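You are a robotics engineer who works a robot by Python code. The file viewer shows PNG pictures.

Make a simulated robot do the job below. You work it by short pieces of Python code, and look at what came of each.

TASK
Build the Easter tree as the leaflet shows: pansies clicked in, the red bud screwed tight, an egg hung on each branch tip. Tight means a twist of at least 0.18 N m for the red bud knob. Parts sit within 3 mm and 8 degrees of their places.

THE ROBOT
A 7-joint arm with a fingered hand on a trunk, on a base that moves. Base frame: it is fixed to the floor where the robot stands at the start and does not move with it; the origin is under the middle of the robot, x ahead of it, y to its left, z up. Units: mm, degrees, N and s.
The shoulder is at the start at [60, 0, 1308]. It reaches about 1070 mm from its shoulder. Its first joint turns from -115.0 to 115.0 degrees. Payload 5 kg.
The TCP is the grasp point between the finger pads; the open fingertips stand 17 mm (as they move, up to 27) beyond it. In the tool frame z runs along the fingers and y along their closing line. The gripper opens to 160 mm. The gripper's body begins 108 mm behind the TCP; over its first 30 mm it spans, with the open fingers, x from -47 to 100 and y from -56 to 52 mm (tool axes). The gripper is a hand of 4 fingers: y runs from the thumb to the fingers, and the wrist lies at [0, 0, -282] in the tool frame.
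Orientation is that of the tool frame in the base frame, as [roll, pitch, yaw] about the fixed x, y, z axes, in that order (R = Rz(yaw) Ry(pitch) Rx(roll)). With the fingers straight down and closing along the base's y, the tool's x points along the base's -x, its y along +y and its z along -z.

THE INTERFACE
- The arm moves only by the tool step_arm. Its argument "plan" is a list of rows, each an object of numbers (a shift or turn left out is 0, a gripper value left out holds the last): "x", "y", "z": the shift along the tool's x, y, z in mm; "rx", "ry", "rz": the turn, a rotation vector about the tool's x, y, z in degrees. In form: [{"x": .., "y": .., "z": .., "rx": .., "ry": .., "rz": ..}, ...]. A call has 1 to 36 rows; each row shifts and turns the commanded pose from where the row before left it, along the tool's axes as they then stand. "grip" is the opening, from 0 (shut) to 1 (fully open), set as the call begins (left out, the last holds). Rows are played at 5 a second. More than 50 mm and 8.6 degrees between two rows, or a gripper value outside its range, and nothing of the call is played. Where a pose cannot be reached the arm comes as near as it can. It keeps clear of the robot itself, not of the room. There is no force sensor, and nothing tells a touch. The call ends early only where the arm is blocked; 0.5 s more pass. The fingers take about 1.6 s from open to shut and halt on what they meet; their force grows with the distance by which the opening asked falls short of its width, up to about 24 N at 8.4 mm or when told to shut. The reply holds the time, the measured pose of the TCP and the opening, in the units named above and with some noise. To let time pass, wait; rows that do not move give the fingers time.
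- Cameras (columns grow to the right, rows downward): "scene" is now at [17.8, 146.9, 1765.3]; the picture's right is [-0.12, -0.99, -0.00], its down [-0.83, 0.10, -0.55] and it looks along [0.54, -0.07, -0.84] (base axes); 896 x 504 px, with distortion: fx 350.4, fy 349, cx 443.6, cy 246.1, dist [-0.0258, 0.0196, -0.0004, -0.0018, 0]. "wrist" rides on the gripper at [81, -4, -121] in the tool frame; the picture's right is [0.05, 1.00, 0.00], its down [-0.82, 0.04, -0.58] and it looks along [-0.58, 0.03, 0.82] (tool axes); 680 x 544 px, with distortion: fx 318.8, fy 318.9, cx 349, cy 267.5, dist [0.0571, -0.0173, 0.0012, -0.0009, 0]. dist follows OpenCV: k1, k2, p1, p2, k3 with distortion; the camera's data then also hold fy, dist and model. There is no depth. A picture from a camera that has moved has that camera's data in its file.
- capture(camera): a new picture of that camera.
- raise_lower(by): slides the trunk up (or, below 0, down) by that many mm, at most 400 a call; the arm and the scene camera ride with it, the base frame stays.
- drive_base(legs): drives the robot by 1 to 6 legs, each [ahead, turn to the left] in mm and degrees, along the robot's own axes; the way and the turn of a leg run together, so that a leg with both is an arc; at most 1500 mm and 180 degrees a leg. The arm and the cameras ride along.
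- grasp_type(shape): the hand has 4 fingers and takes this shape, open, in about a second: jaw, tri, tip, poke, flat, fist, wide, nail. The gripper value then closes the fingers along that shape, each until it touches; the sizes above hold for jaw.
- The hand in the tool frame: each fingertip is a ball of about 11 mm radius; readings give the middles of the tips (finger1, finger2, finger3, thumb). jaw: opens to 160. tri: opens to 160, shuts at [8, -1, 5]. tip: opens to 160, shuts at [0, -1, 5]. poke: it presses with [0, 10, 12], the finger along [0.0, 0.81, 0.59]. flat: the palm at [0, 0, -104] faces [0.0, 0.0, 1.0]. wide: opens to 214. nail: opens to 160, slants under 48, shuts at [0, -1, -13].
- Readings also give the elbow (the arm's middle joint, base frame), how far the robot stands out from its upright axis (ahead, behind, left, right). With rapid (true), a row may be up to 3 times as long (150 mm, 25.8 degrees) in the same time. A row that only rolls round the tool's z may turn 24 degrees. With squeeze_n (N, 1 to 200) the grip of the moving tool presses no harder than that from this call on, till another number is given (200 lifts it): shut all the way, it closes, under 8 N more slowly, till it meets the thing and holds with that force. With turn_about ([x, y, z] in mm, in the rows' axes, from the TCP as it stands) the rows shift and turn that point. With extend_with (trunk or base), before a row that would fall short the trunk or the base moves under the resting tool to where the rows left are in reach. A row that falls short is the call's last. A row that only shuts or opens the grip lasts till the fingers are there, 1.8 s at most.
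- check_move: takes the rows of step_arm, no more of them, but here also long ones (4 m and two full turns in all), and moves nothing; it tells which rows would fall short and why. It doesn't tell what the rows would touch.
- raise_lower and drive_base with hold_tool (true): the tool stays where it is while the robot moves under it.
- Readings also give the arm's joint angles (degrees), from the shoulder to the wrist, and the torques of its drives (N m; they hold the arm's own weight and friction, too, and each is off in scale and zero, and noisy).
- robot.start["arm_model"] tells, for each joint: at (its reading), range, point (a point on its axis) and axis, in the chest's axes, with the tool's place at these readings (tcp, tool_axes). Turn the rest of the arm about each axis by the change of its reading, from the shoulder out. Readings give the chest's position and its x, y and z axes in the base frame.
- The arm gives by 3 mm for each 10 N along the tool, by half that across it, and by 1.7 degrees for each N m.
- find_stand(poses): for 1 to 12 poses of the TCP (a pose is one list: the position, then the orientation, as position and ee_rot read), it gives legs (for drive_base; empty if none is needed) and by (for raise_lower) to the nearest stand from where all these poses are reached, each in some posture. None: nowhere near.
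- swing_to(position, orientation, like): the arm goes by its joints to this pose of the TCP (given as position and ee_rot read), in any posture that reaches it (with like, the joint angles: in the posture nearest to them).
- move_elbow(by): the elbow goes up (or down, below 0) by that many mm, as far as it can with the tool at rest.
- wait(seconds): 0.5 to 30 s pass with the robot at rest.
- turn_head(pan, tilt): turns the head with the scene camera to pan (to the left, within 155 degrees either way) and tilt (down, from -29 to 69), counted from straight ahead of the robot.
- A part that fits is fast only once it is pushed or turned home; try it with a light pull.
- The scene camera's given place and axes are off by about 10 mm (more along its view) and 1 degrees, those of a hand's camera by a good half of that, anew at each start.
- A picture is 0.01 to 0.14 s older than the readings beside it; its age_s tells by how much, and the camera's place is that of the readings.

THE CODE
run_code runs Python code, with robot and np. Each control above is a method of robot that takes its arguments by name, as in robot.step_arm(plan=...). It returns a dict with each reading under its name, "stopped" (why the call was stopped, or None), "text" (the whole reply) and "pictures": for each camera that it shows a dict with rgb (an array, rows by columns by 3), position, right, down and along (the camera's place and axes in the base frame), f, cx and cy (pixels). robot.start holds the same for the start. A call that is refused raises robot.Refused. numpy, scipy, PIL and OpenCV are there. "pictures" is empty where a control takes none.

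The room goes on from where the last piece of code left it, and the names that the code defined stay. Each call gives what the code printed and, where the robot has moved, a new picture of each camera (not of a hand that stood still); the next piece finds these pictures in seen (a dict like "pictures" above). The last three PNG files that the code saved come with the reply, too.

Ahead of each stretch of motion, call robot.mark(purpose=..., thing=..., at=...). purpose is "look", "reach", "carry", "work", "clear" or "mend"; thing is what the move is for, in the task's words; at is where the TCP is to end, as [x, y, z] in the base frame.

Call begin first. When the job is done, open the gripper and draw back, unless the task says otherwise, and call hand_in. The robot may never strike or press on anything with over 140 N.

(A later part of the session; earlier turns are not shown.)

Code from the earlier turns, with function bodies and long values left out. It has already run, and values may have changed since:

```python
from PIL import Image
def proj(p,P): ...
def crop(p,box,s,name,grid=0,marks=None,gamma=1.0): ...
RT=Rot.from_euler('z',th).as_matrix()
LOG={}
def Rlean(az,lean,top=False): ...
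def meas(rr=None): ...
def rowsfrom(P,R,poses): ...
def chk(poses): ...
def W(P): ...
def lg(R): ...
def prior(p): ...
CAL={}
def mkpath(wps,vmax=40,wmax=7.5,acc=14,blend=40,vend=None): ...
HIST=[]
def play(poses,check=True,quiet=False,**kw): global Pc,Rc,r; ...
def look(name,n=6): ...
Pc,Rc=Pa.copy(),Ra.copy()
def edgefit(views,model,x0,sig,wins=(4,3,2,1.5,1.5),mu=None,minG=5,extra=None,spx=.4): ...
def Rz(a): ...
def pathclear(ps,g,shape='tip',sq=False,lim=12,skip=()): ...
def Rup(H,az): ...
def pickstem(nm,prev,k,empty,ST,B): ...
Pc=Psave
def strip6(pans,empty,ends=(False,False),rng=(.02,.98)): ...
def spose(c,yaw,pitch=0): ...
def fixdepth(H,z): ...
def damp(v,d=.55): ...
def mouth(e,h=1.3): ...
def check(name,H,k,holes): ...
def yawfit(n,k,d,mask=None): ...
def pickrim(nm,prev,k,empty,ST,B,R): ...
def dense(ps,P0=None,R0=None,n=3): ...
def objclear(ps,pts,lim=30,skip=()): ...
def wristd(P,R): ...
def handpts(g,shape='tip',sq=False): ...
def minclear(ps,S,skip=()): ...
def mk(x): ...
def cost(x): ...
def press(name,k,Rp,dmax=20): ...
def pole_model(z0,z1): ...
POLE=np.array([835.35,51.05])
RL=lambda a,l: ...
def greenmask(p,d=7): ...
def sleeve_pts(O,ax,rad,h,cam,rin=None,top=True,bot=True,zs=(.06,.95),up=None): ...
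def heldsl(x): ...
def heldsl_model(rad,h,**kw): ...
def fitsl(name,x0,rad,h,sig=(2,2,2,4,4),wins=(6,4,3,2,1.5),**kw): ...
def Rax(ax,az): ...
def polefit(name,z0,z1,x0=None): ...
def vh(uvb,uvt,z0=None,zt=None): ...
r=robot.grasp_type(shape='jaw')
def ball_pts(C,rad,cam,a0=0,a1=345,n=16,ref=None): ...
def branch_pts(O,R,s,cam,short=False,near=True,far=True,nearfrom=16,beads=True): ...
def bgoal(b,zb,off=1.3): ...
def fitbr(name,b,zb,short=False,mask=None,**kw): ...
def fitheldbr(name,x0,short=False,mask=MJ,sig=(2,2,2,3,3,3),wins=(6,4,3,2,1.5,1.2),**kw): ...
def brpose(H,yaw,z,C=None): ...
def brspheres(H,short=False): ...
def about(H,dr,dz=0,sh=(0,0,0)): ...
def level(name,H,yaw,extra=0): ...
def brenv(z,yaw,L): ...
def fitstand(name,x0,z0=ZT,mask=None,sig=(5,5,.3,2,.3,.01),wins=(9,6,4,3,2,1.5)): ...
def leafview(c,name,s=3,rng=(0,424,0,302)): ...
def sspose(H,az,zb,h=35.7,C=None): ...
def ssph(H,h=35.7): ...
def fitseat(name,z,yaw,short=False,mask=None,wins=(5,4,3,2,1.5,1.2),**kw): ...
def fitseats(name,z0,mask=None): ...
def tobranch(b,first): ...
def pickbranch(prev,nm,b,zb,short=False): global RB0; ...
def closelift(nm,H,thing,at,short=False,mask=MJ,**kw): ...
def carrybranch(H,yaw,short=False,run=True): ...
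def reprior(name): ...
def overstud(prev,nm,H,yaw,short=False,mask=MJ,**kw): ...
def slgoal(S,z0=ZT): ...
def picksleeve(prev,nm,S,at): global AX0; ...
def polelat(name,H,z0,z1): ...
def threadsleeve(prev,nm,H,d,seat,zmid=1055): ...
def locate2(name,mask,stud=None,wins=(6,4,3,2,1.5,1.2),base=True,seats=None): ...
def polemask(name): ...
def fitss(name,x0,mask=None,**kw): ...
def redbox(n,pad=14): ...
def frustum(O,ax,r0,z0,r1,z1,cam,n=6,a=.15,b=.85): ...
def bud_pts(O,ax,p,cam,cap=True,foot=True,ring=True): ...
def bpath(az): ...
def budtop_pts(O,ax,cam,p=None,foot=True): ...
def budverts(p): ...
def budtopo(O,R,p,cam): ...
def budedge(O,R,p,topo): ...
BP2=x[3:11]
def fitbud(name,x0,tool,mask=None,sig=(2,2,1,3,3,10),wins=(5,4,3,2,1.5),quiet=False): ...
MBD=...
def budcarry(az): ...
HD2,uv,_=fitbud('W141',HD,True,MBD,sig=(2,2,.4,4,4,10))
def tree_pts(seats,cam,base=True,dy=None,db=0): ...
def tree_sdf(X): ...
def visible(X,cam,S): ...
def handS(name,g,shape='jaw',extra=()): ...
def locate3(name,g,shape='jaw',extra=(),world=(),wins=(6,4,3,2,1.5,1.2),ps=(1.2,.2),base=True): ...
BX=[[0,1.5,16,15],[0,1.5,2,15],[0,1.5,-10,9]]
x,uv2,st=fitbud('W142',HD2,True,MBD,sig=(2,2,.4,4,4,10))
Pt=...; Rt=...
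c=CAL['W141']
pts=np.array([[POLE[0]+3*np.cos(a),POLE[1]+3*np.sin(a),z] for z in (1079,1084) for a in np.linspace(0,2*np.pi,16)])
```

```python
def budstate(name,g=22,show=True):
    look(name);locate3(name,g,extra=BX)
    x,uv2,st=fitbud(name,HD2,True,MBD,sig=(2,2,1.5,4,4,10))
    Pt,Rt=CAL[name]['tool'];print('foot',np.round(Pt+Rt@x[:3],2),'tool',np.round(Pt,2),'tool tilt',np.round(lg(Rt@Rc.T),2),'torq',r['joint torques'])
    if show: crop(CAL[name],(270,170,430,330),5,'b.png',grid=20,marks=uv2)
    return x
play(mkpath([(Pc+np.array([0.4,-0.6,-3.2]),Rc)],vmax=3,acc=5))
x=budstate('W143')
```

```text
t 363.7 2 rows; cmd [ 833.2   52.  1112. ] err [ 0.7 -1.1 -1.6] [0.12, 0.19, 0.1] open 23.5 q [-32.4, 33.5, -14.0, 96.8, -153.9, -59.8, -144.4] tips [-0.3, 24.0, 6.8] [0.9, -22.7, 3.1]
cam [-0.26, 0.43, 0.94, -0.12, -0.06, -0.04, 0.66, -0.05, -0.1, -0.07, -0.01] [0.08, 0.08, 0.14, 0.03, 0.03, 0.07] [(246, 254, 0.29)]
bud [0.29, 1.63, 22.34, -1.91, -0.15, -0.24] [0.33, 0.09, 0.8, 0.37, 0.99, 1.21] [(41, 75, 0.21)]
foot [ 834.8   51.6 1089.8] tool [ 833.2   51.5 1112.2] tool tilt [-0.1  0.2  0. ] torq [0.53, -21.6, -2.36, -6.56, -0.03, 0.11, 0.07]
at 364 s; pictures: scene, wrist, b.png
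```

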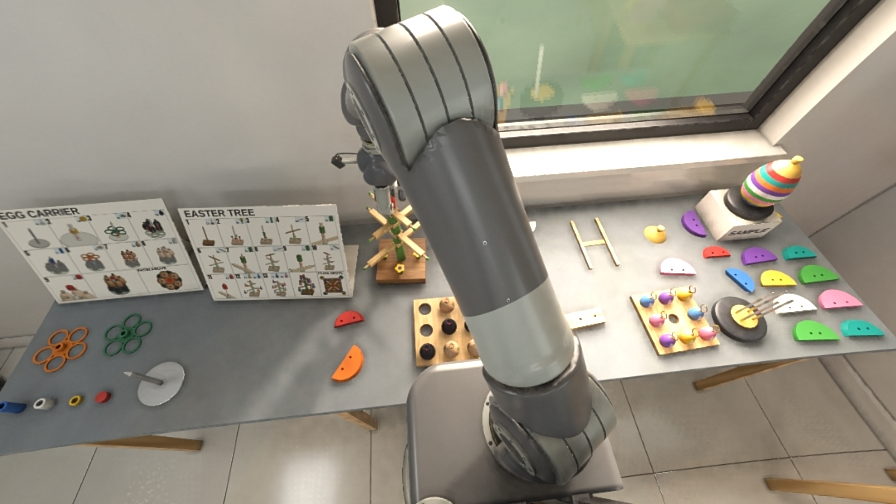

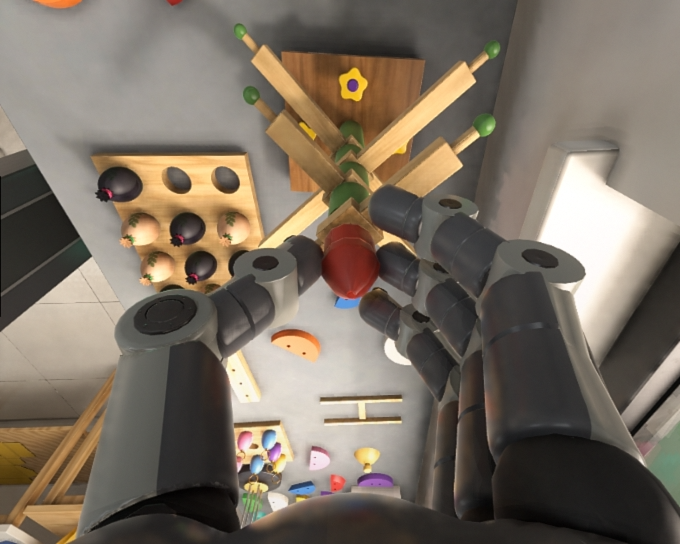

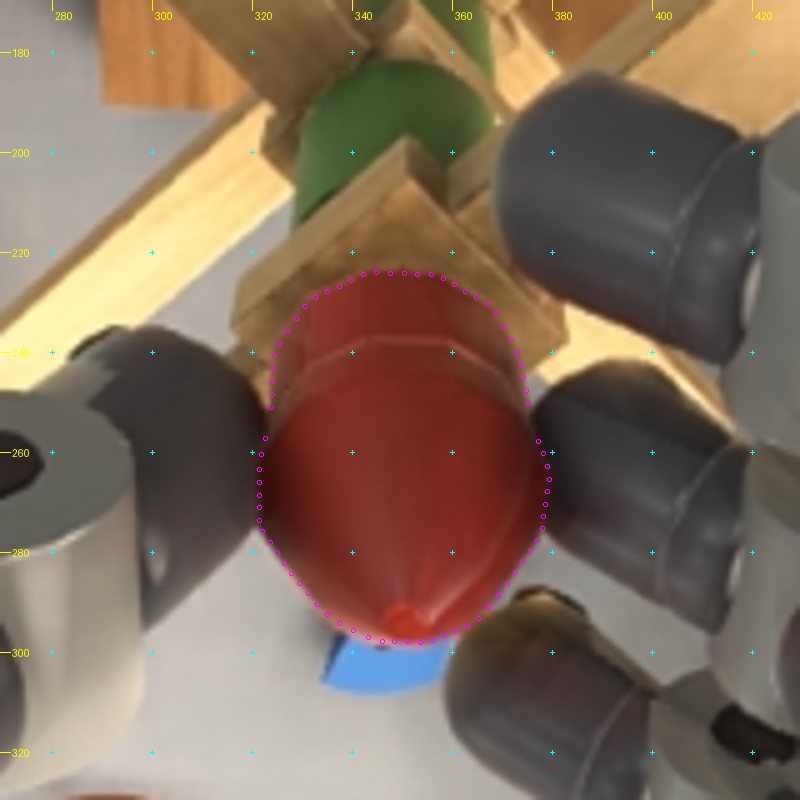

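```python
play(mkpath([(Pc+np.array([0.1,-0.2,-3.0]),Rc)],vmax=3,acc=5))
x=budstate('W144')
```

```text
t 364.4 2 rows; cmd [ 833.3   51.8 1109. ] err [ 1.4 -1.  -1.4] [0.13, 0.29, 0.1] open 23.9 q [-32.3, 33.8, -14.0, 96.7, -153.9, -59.6, -144.6] tips [-0.3, 24.0, 6.8] [0.9, -22.7, 3.1]
cam [0.32, 0.57, 1.28, -0.14, -0.15, -0.01, 0.71, -0.05, -0.12, -0.05, -0.0] [0.08, 0.08, 0.14, 0.03, 0.03, 0.07] [(245, 252, 0.33)]
bud [0.73, 0.61, 23.0, -4.11, 2.24, -2.98] [0.27, 0.11, 0.62, 0.4, 0.65, 1.52] [(37, 70, 0.33)]
foot [ 834.6   52.  1086.5] tool [ 834.    51.4 1109.5] tool tilt [-0.1  0.2  0. ] torq [2.36, -23.23, -2.63, -6.59, -0.3, 0.08, -0.03]
at 364 s; pictures: scene, wrist, b.png
```

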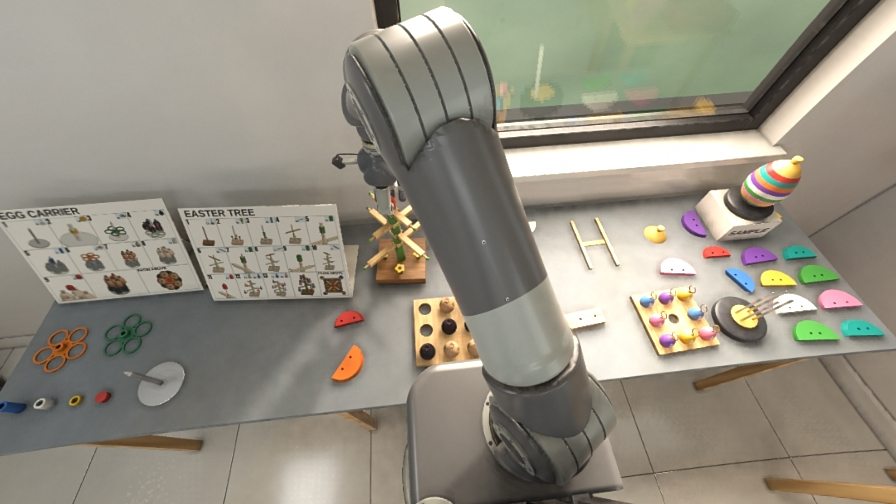

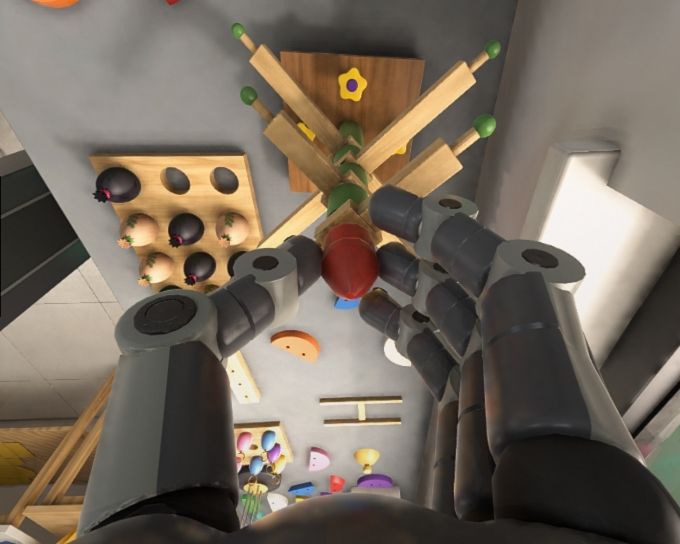

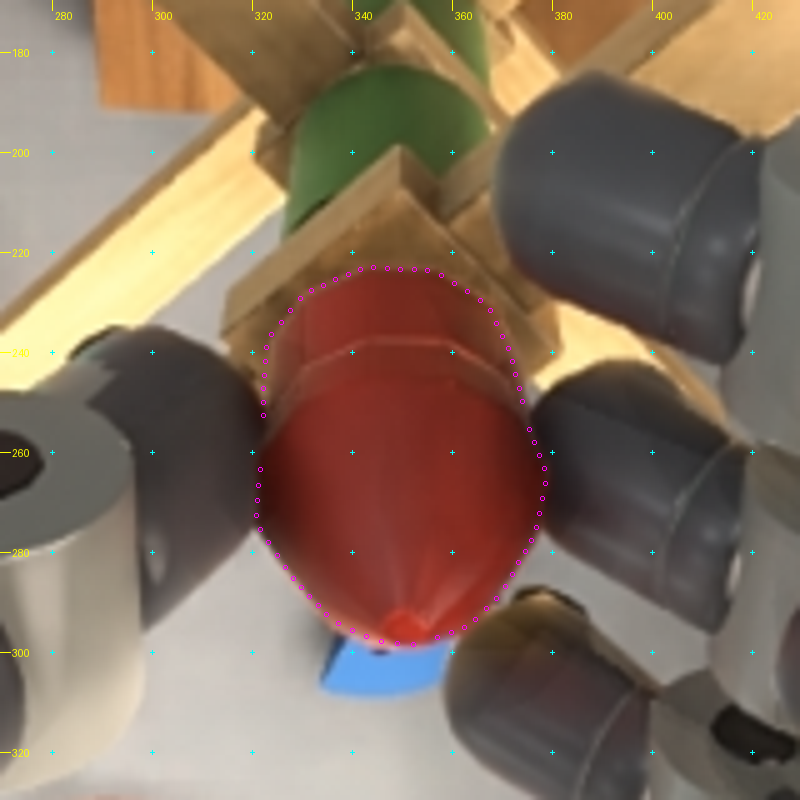

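```python
play(mkpath([(Pc+np.array([0,0,-3.0]),Rc)],vmax=3,acc=5))
x=budstate('W145')
def blink(a,b,box,s=5,name='c.png'):
    A=crop(CAL[a],box,s,None);B=crop(CAL[b],box,s,None);im=Image.new('RGB',(A.width*2,A.height));im.paste(A,(0,0));im.paste(B,(A.width,0));im.save(name)
blink('W143','W145',(300,180,400,310),6)
```

```text
t 365.0 2 rows; cmd [ 833.3   51.8 1106. ] err [ 1.1 -0.  -1. ] [0.12, 0.19, 0.1] open 23.9 q [-32.3, 34.1, -13.9, 96.8, -154.0, -59.1, -144.7] tips [-0.7, 23.1, 5.6] [0.0, -24.1, 4.5]
cam [0.11, 0.47, 0.66, -0.14, -0.06, 0.03, 0.65, 0.0, -0.07, -0.05, 0.08] [0.07, 0.08, 0.14, 0.03, 0.03, 0.07] [(243, 247, 0.32)]
bud [0.77, 0.84, 21.75, -1.47, -1.28, -2.06] [0.37, 0.11, 0.87, 0.35, 0.98, 1.45] [(40, 74, 0.36)]
foot [ 834.6   52.6 1084.4] tool [ 833.8   52.  1106.2] tool tilt [-0.1  0.2  0. ] torq [0.67, -23.12, -3.57, -6.76, -0.44, 0.25, 0.09]
at 365 s; pictures: scene, wrist, b.png, c.png
```

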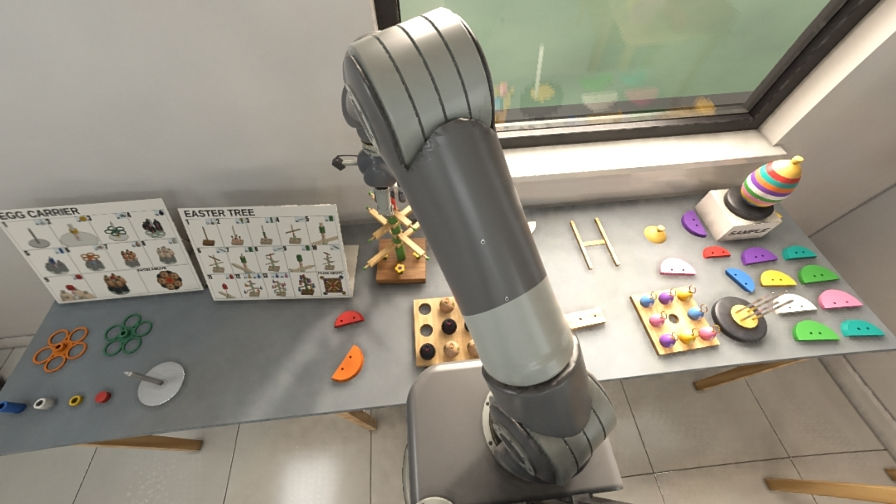

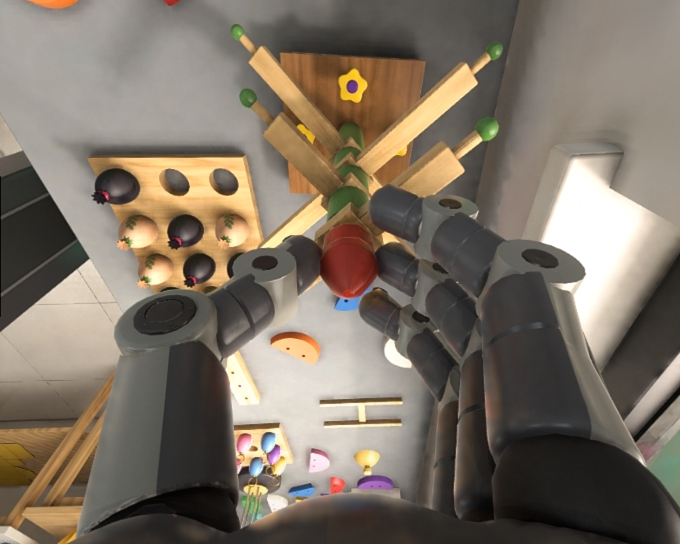

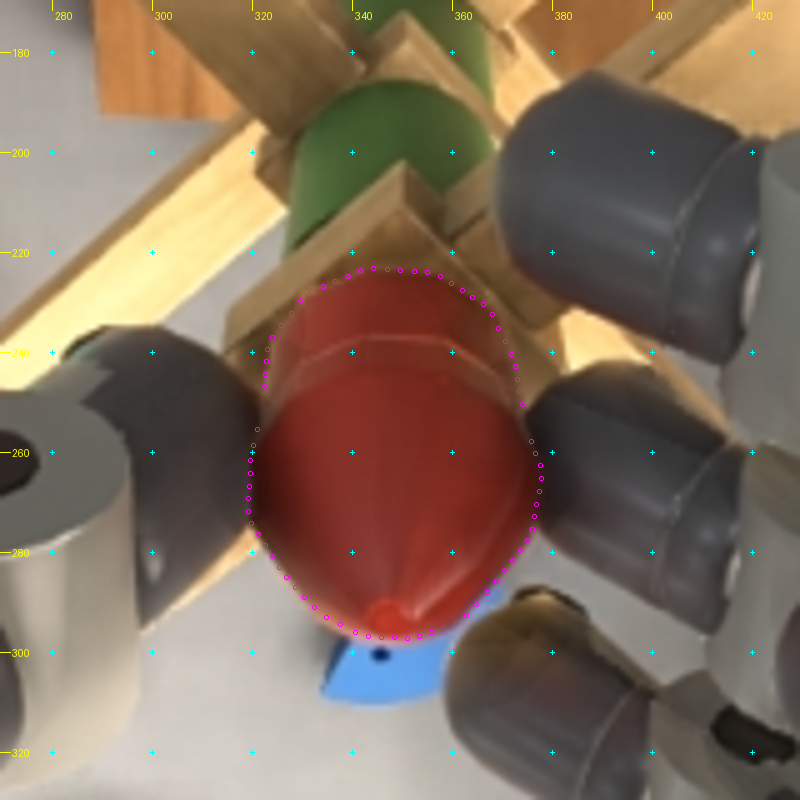

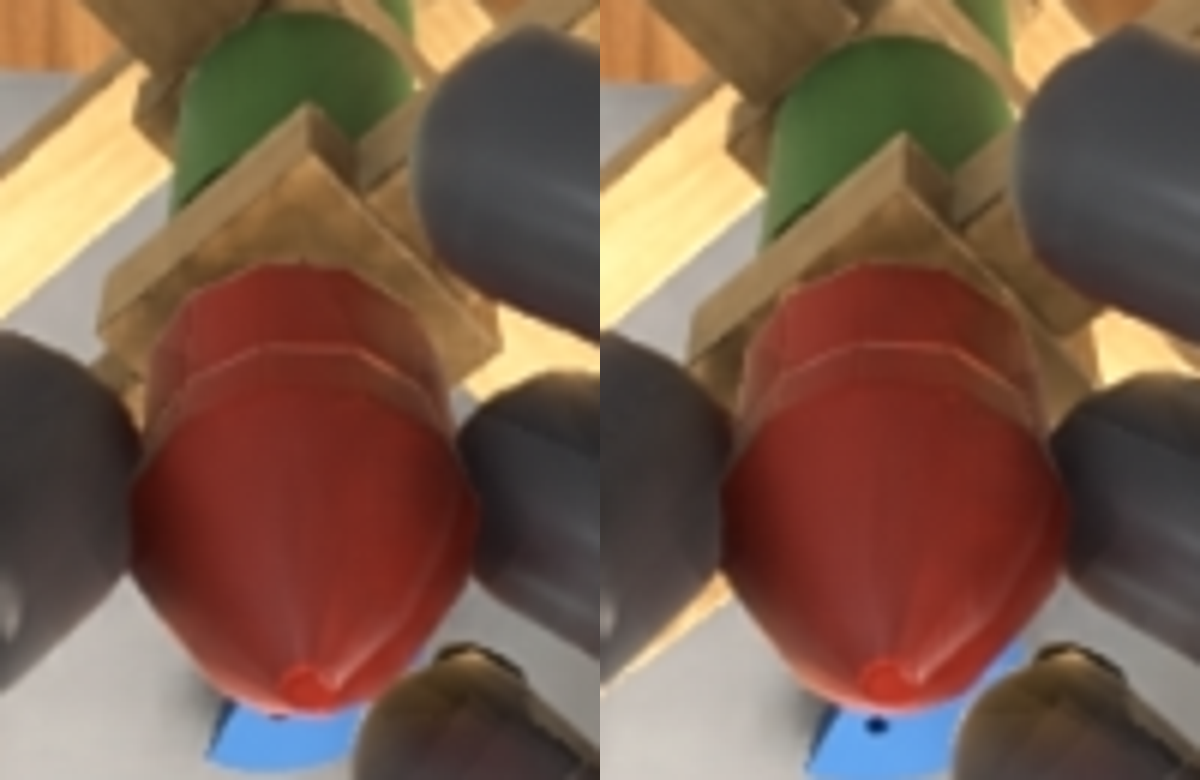

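```python
GB=np.array([0.3,1.7,0]);CB=Pc+Rc@np.array([0.3,1.3,0]);AZ=265.
def twist(angs,dzs,**kw):
    global AZ,CB
    ps=[]
    for a,dz in zip(angs,dzs):
        AZ-=a;CB=CB+np.array([0,0,dz]);R=Rlean(AZ,0);ps.append((CB-R@GB,R))
    return ps
az0,cb0=AZ,CB.copy()
angs=[8,16,22,22,22,22,22,16,8];ps=twist(angs,[-a/158*1.0 for a in angs])
print(chk(ps));print(rowsfrom(Pc,Rc,ps)[:4])
for az in range(265,-60,-30):
    R=Rlean(az,0);print(az,minclear(np.array([834,52,1101.5]),R,22,'jaw') if False else '',end='')
```

```text
every row is in reach
[{'x': 0.2395, 'y': -0.4252, 'z': 0.0506, 'rx': 0.0, 'ry': 0.0, 'rz': 8.0}, {'x': 0.4802, 'y': -0.0168, 'z': 0.1013, 'rx': 0.0, 'ry': 0.0, 'rz': 16.0}, {'x': 0.6587, 'y': 0.0114, 'z': 0.1392, 'rx': 0.0, 'ry': 0.0, 'rz': 22.0}, {'x': 0.6587, 'y': 0.0114, 'z': 0.1392, 'rx': 0.0, 'ry': 0.0, 'rz': 22.0}]
(ps, g, shape='tip', sq=False, lim=12, skip=())
265 235 205 175 145 115 85 55 25 -5 -35 def pathclear(ps,g,shape='tip',sq=False,lim=12,skip=()):
    o={}
    for P,R in ps:
        for k,v in clear(P,R,g,shape,sq,lim,skip).items(): o[k]=min(o.get(k,99),v)
    return o

at 365 s; pictures: scene, wrist
```

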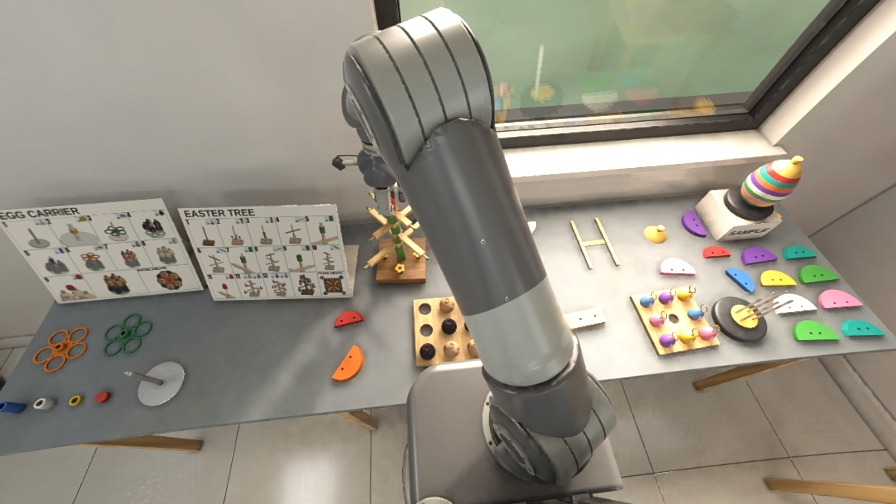

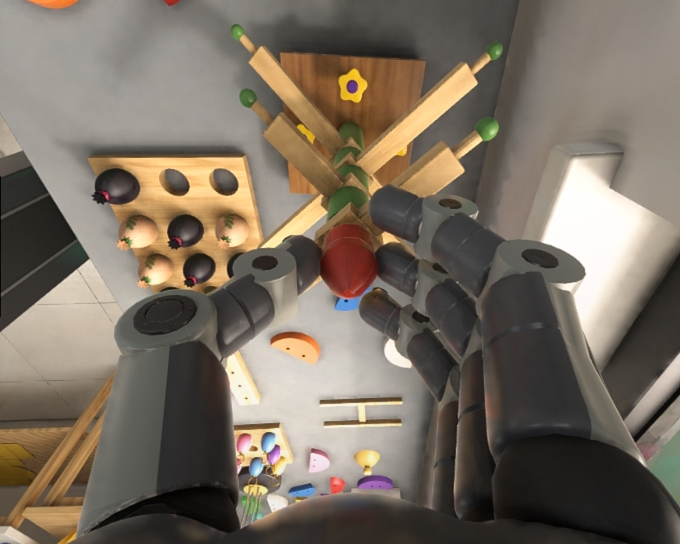

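```python
print(pathclear(ps,22,'jaw',lim=30))
robot.mark(purpose='work',thing='red bud',at=W(ps[-1][0]))
play(ps)
x=budstate('W146');print(r['fingertips'])
```

```text
{'thumb-pole': 11.2, 'thumb-stack': 26.9, 'thumb-b4': 9.0, 'finger-pole': 7.0, 'finger-stack': 24.9, 'finger-b4': 9.1, 'f1-pole': 21.8, 'f1-b4': 9.9, 'f3-pole': 22.4, 'f3-b4': 9.5}
t 367.1 9 rows; cmd [ 836.2   52.8 1105. ] err [ 1.2 -0.9 -0. ] [0.07, 0.12, -0.2] open 23.9 q [-56.6, 43.9, -49.0, 96.3, -123.2, -68.1, -3.5] tips [0.6, 23.3, 5.8] [-0.3, -22.8, 3.7]
cam [0.56, -0.26, 0.38, 0.04, 0.05, -0.09, 0.54, -0.08, -0.16, 0.29, 0.1] [0.09, 0.08, 0.12, 0.03, 0.03, 0.06] [(240, 268, 0.31)]
bud [0.36, 1.69, 23.01, -0.19, 1.32, 0.66] [0.29, 0.09, 0.65, 0.37, 0.64, 1.23] [(40, 71, 0.22)]
foot [ 835.7   51.  1082.3] tool [ 837.2   51.8 1105.3] tool tilt [ 0.1  0.1 -0.3] torq [0.01, -21.87, -8.18, -5.65, 0.84, 0.2, 0.07]
[[29.7, 19.5, 5.5], [0.6, 23.3, 5.8], [-30.6, 19.3, 5.2], [-0.3, -22.8, 3.7]]
at 367 s; pictures: scene, wrist, b.png
```

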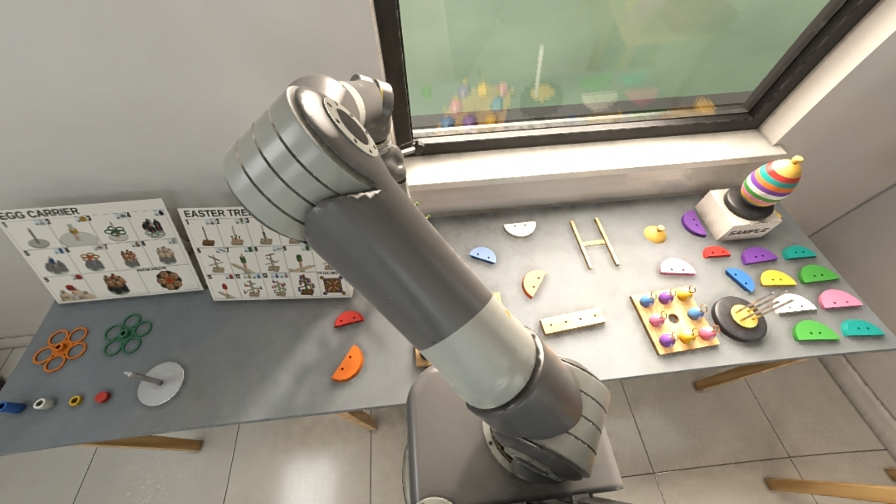

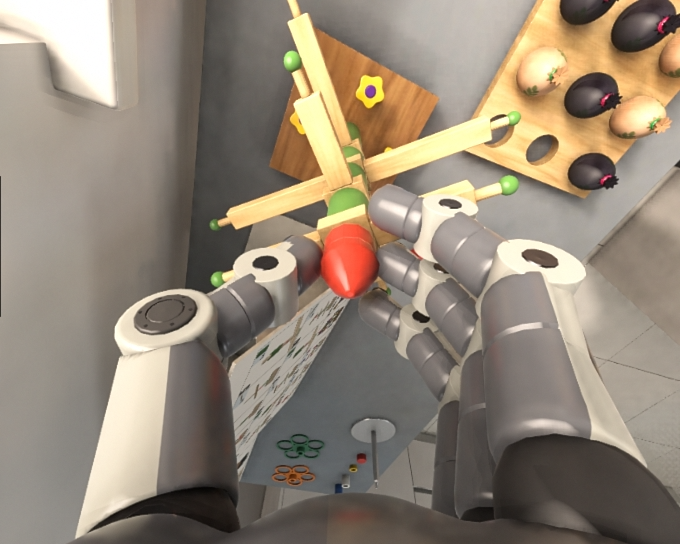

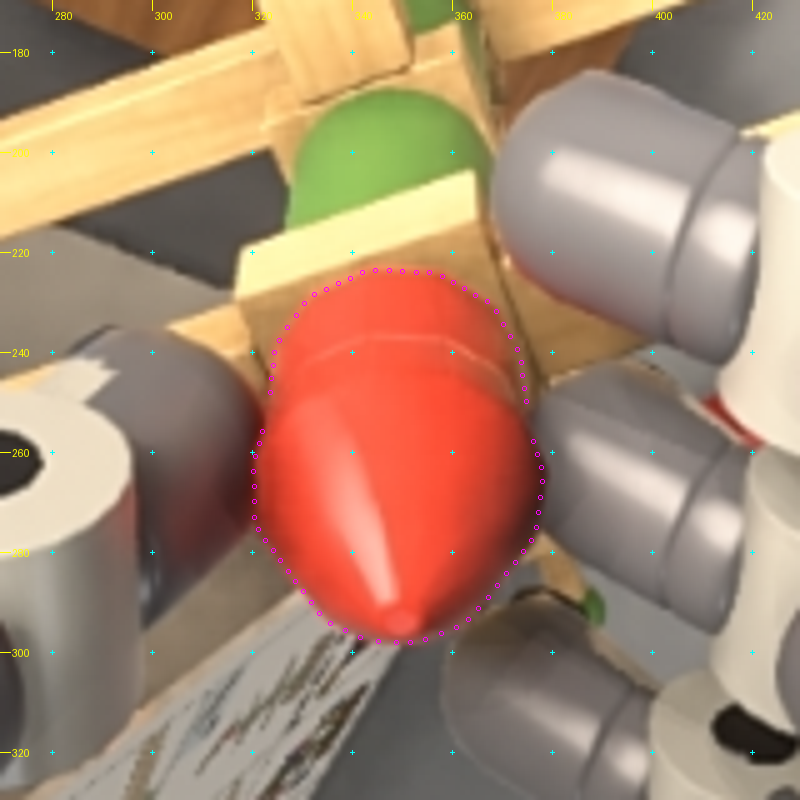

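```python
def budz(name,z0=1083,mask=None):
    c=dict(CAL[name]);c['mask']=MBD if mask is None else mask
    Pt,Rt=CAL[name]['tool'];y0=np.degrees(np.arctan2(-Rt[1,0],-Rt[0,0]))
    x=np.array([POLE[0],POLE[1],z0,y0]);x0=x.copy()
    for it in range(2):
        tp=budtopo(x[:3],Rz(x[3]),BP2,c)
        x,sd,UV,st=edgefit([c],lambda x,i,cam:budedge(x[:3],Rz(x[3]),BP2,tp),x,[.25,.25,3,10],wins=(4,3,2,1.5) if it==0 else (2,1.5),minG=4,mu=x0)
    print(name,np.round(x,2).tolist(),'rel yaw',round(x[3]-y0,1),np.round(sd,2).tolist(),st,'tool z',round(Pt[2],2));return x,UV[0]
for n in ['W143','W144','W145','W146']: budz(n,{'W143':1089,'W144':1086}.get(n,1083))
print(r["joints allow a turn about the tool's z of"])
```

```text
W143 [834.95, 51.22, 1089.04, -94.66] rel yaw 0.3 [0.07, 0.17, 0.29, 1.31] [(40, 71, 0.39)] tool z 1112.16
W144 [835.73, 51.33, 1086.53, -94.36] rel yaw 0.6 [0.07, 0.17, 0.3, 1.2] [(41, 72, 0.39)] tool z 1109.55
W145 [834.96, 51.5, 1082.34, -97.91] rel yaw -3.0 [0.07, 0.16, 0.26, 1.33] [(41, 71, 0.44)] tool z 1106.17
W146 [835.7, 50.87, 1082.92, 107.56] rel yaw 0.8 [0.07, 0.15, 0.25, 1.13] [(42, 73, 0.2)] tool z 1105.3
[180.0, -190.0]
at 367 s; pictures: none, as the robot has not moved
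```

```python
CB=CB+np.array([-0.4,0.0,0])
angs=[8,16,22,23,23,23,23,18,10];ps=twist(angs,[-a/166*1.3 for a in angs])
play(ps)
x=budstate('W147');budz('W147');print(r['fingertips'],r["joints allow a turn about the tool's z of"])
```

```text
t 369.3 9 rows; cmd [ 832.9   50.9 1103.7] err [ 1.7 -0.9 -1.2] [0.05, -0.09, 0.0] open 23.7 q [-68.1, 59.1, -71.8, 97.1, -96.1, -83.8, 154.8] tips [0.6, 23.3, 5.8] [0.3, -24.3, 3.9]
cam [0.5, 0.65, 0.67, -0.14, -0.09, 0.01, 0.51, -0.06, -0.03, -0.04, 0.23] [0.08, 0.08, 0.11, 0.03, 0.03, 0.06] [(250, 270, 0.24)]
bud [1.67, 0.63, 21.74, -1.47, 1.64, 2.07] [0.33, 0.11, 0.78, 0.31, 0.79, 1.38] [(38, 72, 0.32)]
foot [ 834.2   52.2 1082.4] tool [ 834.5   50.5 1104.2] tool tilt [-0.1 -0.2 -0. ] torq [1.52, -20.34, -13.6, -3.55, 0.33, 0.44, 0.02]
W147 [835.11, 51.89, 1082.22, -56.58] rel yaw 2.5 [0.11, 0.14, 0.23, 1.41] [(39, 73, 0.37)] tool z 1104.17
[[29.7, 19.5, 5.5], [0.6, 23.3, 5.8], [-30.6, 19.3, 5.2], [0.3, -24.3, 3.9]] [10.0, -350.0]
at 369 s; pictures: scene, wrist, b.png
```

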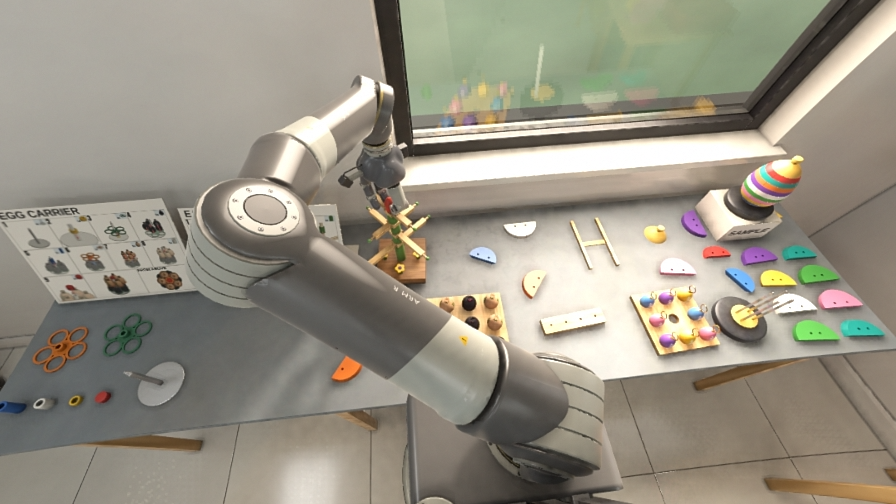

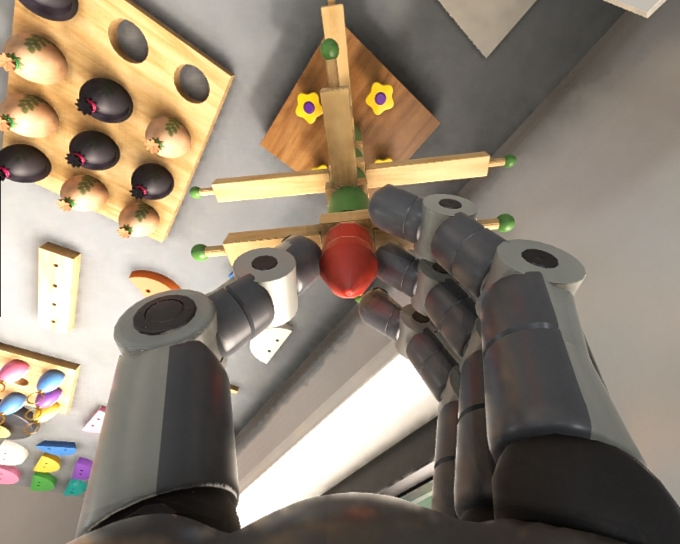

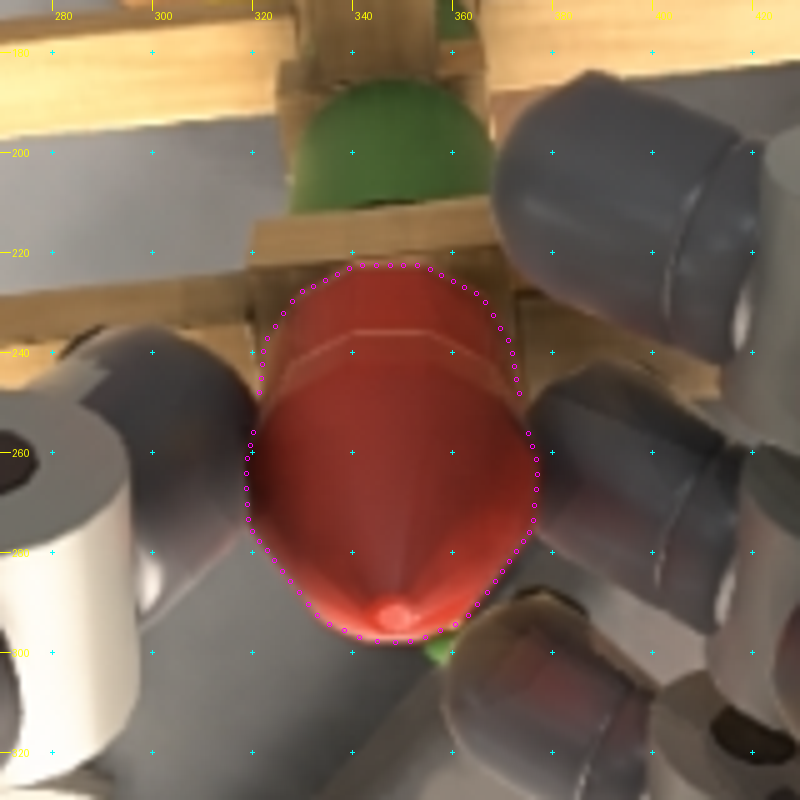

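```python
print([(h[2]['opening'],h[2]['fingertips'][1][2],h[2]['fingertips'][3][2]) for h in HIST if h[2]['shape']=='jaw'][:12])
print('elbow',RT.T@np.array(r['elbow']))
angs=[0,-6,-16]+[-23.5]*12+[-18,-8];print(sum(angs))
dz=[0.6,0.6,0.3]+[0]*10+[-.4,-.5,-.4,-.2]
az0,cb0=AZ,CB.copy();ps=twist(angs,dz);print(chk(ps),AZ,CB)
print(pathclear(ps,42,'jaw',lim=20))
```

```text
[(63.9, 6.7, 3.5), (53.7, 6.4, 3.5), (40.5, 5.8, 4.0), (39.7, 5.8, 4.6), (39.7, 5.8, 4.6), (39.7, 5.8, 4.6), (61.7, 5.8, 3.5), (42.6, 6.1, 3.7), (25.7, 6.1, 4.0), (13.0, 6.2, 5.2), (10.2, 6.8, 4.1), (10.9, 6.0, 4.1)]
elbow [ 466.2  135.9 1498. ]
-330.0
every row is in reach 271.0 [ 834.2   52.  1103.7]
{'thumb-b4': 8.3, 'finger-pole': 15.8, 'finger-b4': 8.3, 'f1-b4': 7.7, 'f3-b4': 9.2, 'thumb-pole': 19.7}
at 369 s; pictures: scene, wrist
```

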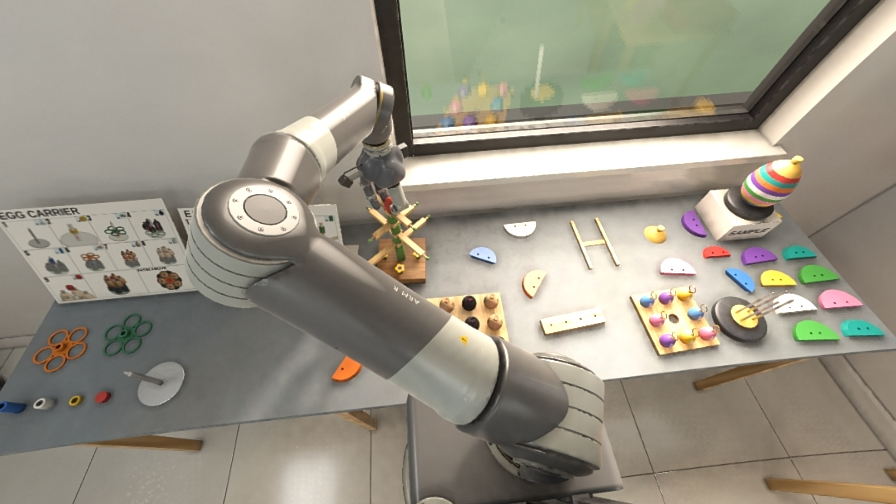

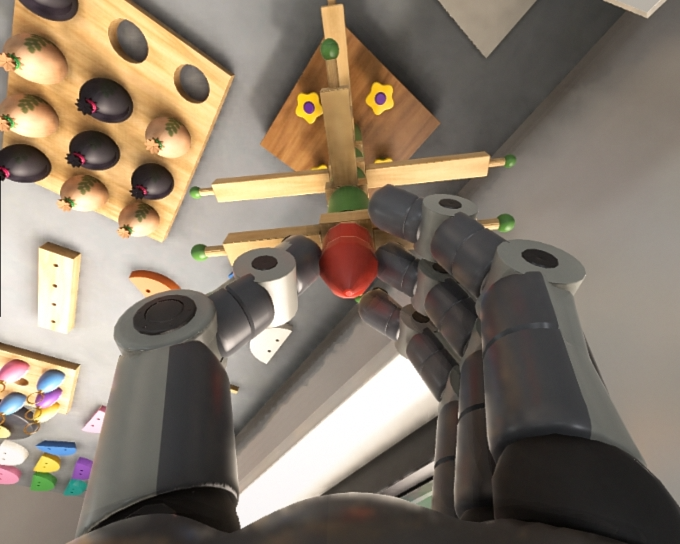

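```python
robot.mark(purpose='work',thing='red bud',at=W(ps[-1][0]))
play(ps,grip=42/160)
look('W148');locate3('W148',42,extra=BX);x,uv=budz('W148',1082,mask=np.ones((544,680),bool))
crop(CAL['W148'],(270,170,430,330),5,'b.png',grid=20,marks=uv);print(CAL['W148']['tool'][0],r['fingertips'],r["joints allow a turn about the tool's z of"])
```

```text
t 374.2 17 rows; cmd [ 832.5   51.7 1103.7] err [-0.2 -0.7 -1.2] [0.1, 0.1, 0.3] open 42.6 q [-46.1, 37.5, -32.7, 97.2, -139.0, -61.6, -160.7] tips [-0.2, 31.0, 5.7] [0.5, -34.4, 4.2]
cam [-0.51, 1.36, 0.63, -0.23, -0.16, 0.18, 0.65, 0.02, -0.03, 0.09, 0.23] [0.07, 0.07, 0.12, 0.02, 0.02, 0.06] [(266, 274, 0.29)]
W148 [834.9, 51.72, 1081.79, -86.64] rel yaw 1.9 [0.04, 0.14, 0.2, 0.95] [(72, 72, 0.33)] tool z 1103.77
[ 832.6   52.  1103.8] [[30.0, 30.7, 5.5], [-0.2, 31.0, 5.7], [-30.4, 31.0, 5.9], [0.5, -34.4, 4.2]] [340.0, -20.0]
at 374 s; pictures: scene, wrist, b.png
```

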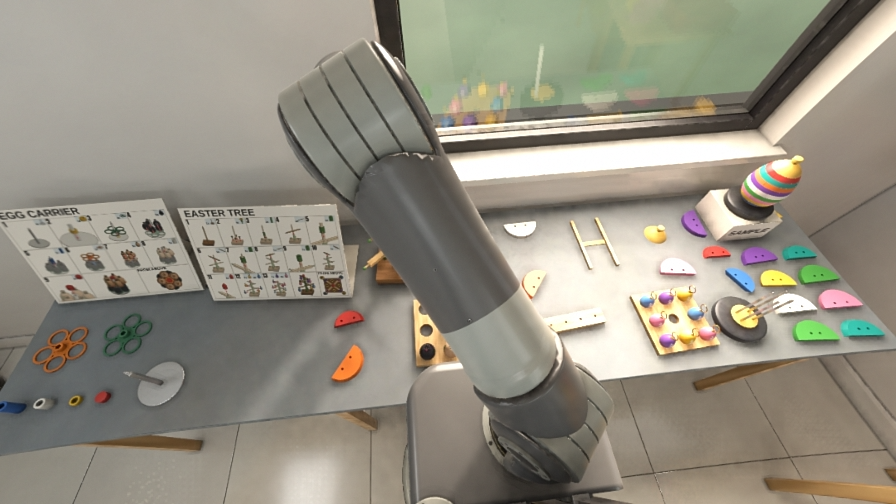

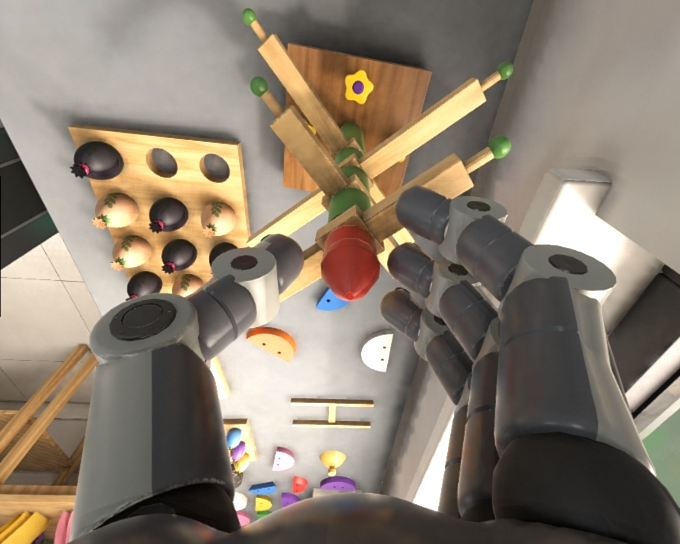

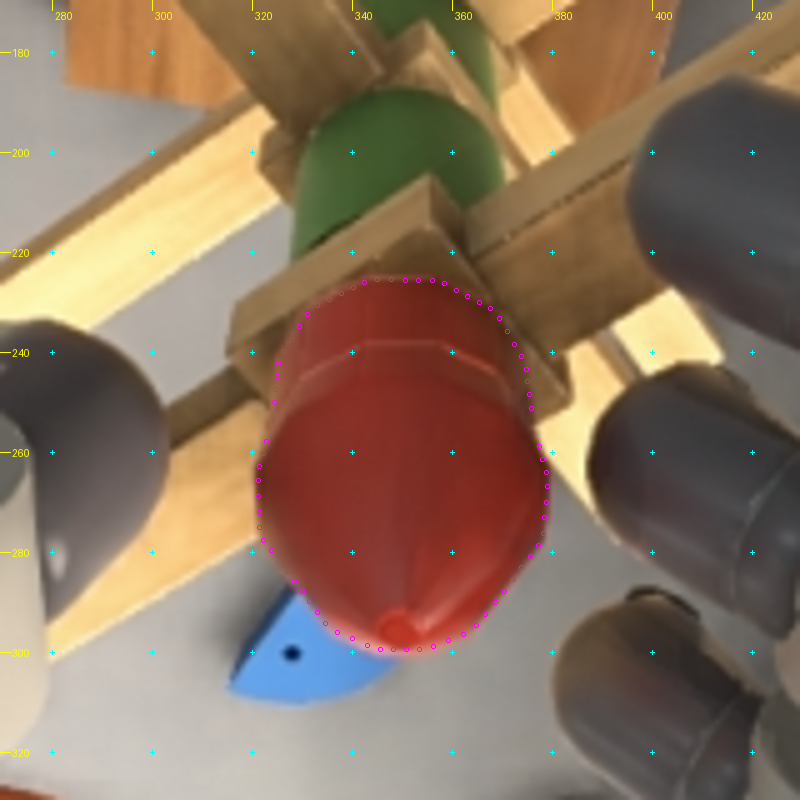

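```python
CB=CB+np.array([0.4,-0.2,0])
ps=twist([0,0],[0,0]);play(ps,grip=17/160,squeeze_n=10)
print(r['fingertips'],r['joint torques'])
angs=[8,16,22,23,23,23,23,18,10];ps=twist(angs,[-0.4,-0.5,-0.4,-.2,-.15,-.15,-.15,-.1,-.05])
robot.mark(purpose='work',thing='red bud',at=W(ps[-1][0]))
play(ps)
x=budstate('W149');budz('W149',1081);print(r['fingertips'],r["joints allow a turn about the tool's z of"])
```

```text
t 375.7 2 rows; cmd [ 832.9   51.5 1103.7] err [0.5 0.7 0.3] [-0.0, 0.0, 0.1] open 24.5 q [-46.2, 37.4, -32.8, 97.2, -138.9, -61.7, -160.4] tips [0.4, 24.0, 7.5] [-0.1, -22.7, 3.1]
[[30.1, 19.5, 4.8], [0.4, 24.0, 7.5], [-30.3, 18.7, 5.4], [-0.1, -22.7, 3.1]] [0.54, -22.03, -5.45, -6.11, 0.07, 0.37, 0.04]
t 377.9 9 rows; cmd [ 836.2   52.5 1101.6] err [ 2.2 -1.  -0.1] [0.32, -0.02, -0.2] open 20.8 q [-60.8, 48.4, -56.7, 96.3, -114.2, -72.3, -5.2] tips [0.2, 25.3, 6.7] [-0.6, -21.9, 2.6]
cam [0.64, -0.07, 0.85, 0.05, 0.09, 0.01, 0.53, -0.03, -0.13, 0.37, 0.02] [0.09, 0.09, 0.12, 0.03, 0.03, 0.06] [(242, 266, 0.27)]
bud [0.4, 0.35, 23.75, -6.03, 5.84, -5.16] [0.31, 0.15, 0.71, 0.62, 0.99, 1.99] [(34, 73, 0.39)]
foot [ 838.    51.5 1079. ] tool [ 838.3   51.9 1102.8] tool tilt [ 0.3  0.1 -0.2] torq [0.05, -20.01, -9.79, -4.7, -0.1, 0.34, 0.02]
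W149 [835.58, 50.96, 1081.79, 108.86] rel yaw 4.1 [0.07, 0.16, 0.26, 1.21] [(40, 70, 0.21)] tool z 1102.75
[[29.4, 17.3, 5.7], [0.2, 25.3, 6.7], [-30.2, 16.2, 4.1], [-0.6, -21.9, 2.6]] [180.0, -190.0]
at 378 s; pictures: scene, wrist, b.png
```

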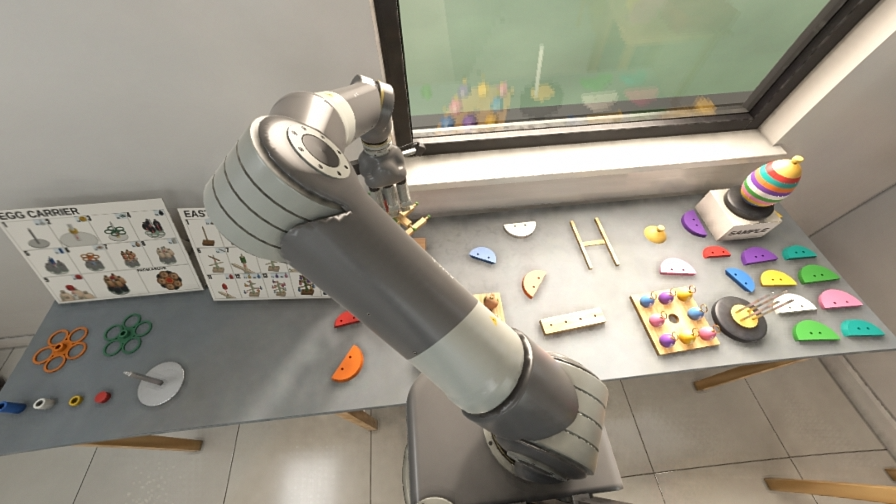

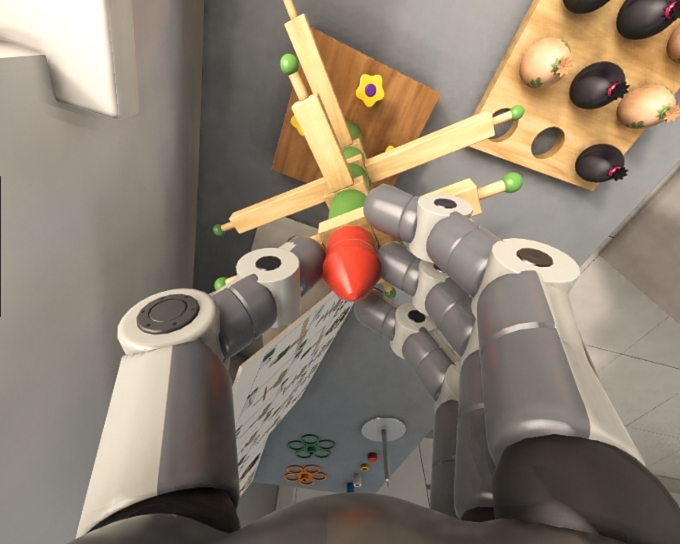

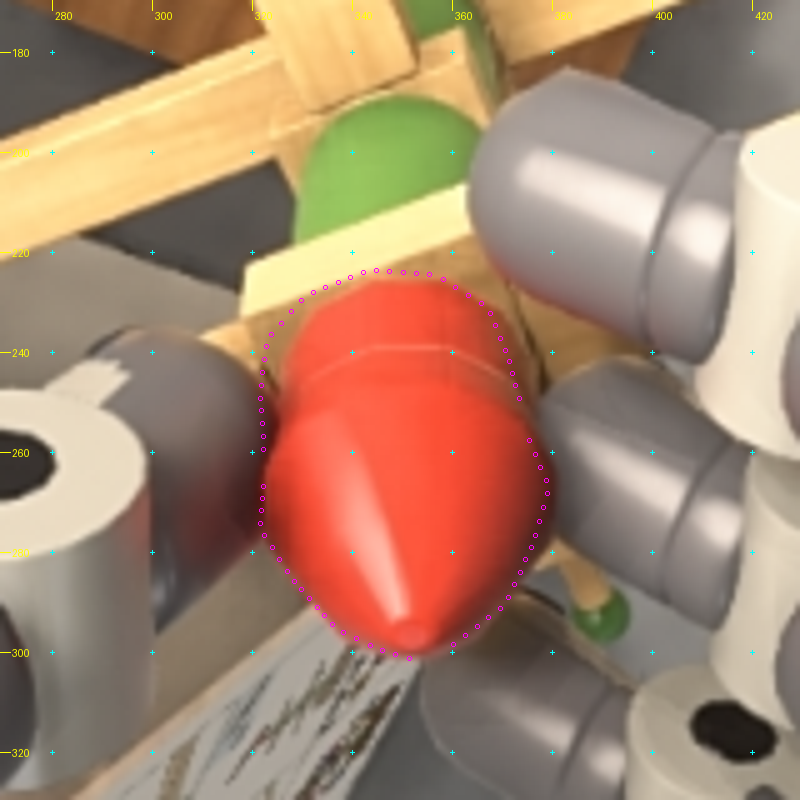

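```python
def twist(angs,dzs,dxy=(0,0)):
    global AZ,CB
    ps=[];n=len(angs)
    for a,dz in zip(angs,dzs):
        AZ-=a;CB=CB+np.array([dxy[0]/n,dxy[1]/n,dz]);R=Rlean(AZ,0);ps.append((CB-R@GB,R))
    return ps
angs=[8,16,22,23,23,23,23,17,9];ps=twist(angs,[-.1]*9,(-1.6,0.2))
play(ps)
look('W150');locate3('W150',22,extra=BX);x,uv=budz('W150',1081);print(CAL['W150']['tool'][0],r['fingertips'],r['joint torques'],r["joints allow a turn about the tool's z of"])
blink('W147','W150',(300,180,400,310),6)
```

```text
t 380.2 9 rows; cmd [ 831.7   50.9 1100.7] err [0.9 0.7 0.4] [0.19, -0.12, -0.3] open 20.5 q [-67.5, 57.5, -69.9, 97.4, -98.3, -81.9, 154.9] tips [-0.4, 24.0, 7.9] [-0.2, -22.0, 3.5]
cam [0.51, -0.1, 1.02, 0.01, -0.01, 0.11, 0.49, -0.08, -0.03, -0.07, 0.13] [0.09, 0.09, 0.12, 0.03, 0.03, 0.06] [(239, 259, 0.24)]
W150 [834.87, 51.69, 1081.21, -55.75] rel yaw 3.4 [0.1, 0.15, 0.26, 1.34] [(41, 74, 0.61)] tool z 1101.9
[ 832.7   50.6 1101.9] [[29.4, 17.3, 5.7], [-0.4, 24.0, 7.9], [-30.2, 16.2, 4.1], [-0.2, -22.0, 3.5]] [0.48, -19.57, -11.77, -3.29, 0.48, 0.11, 0.06] [10.0, -350.0]
at 380 s; pictures: scene, wrist, c.png
```

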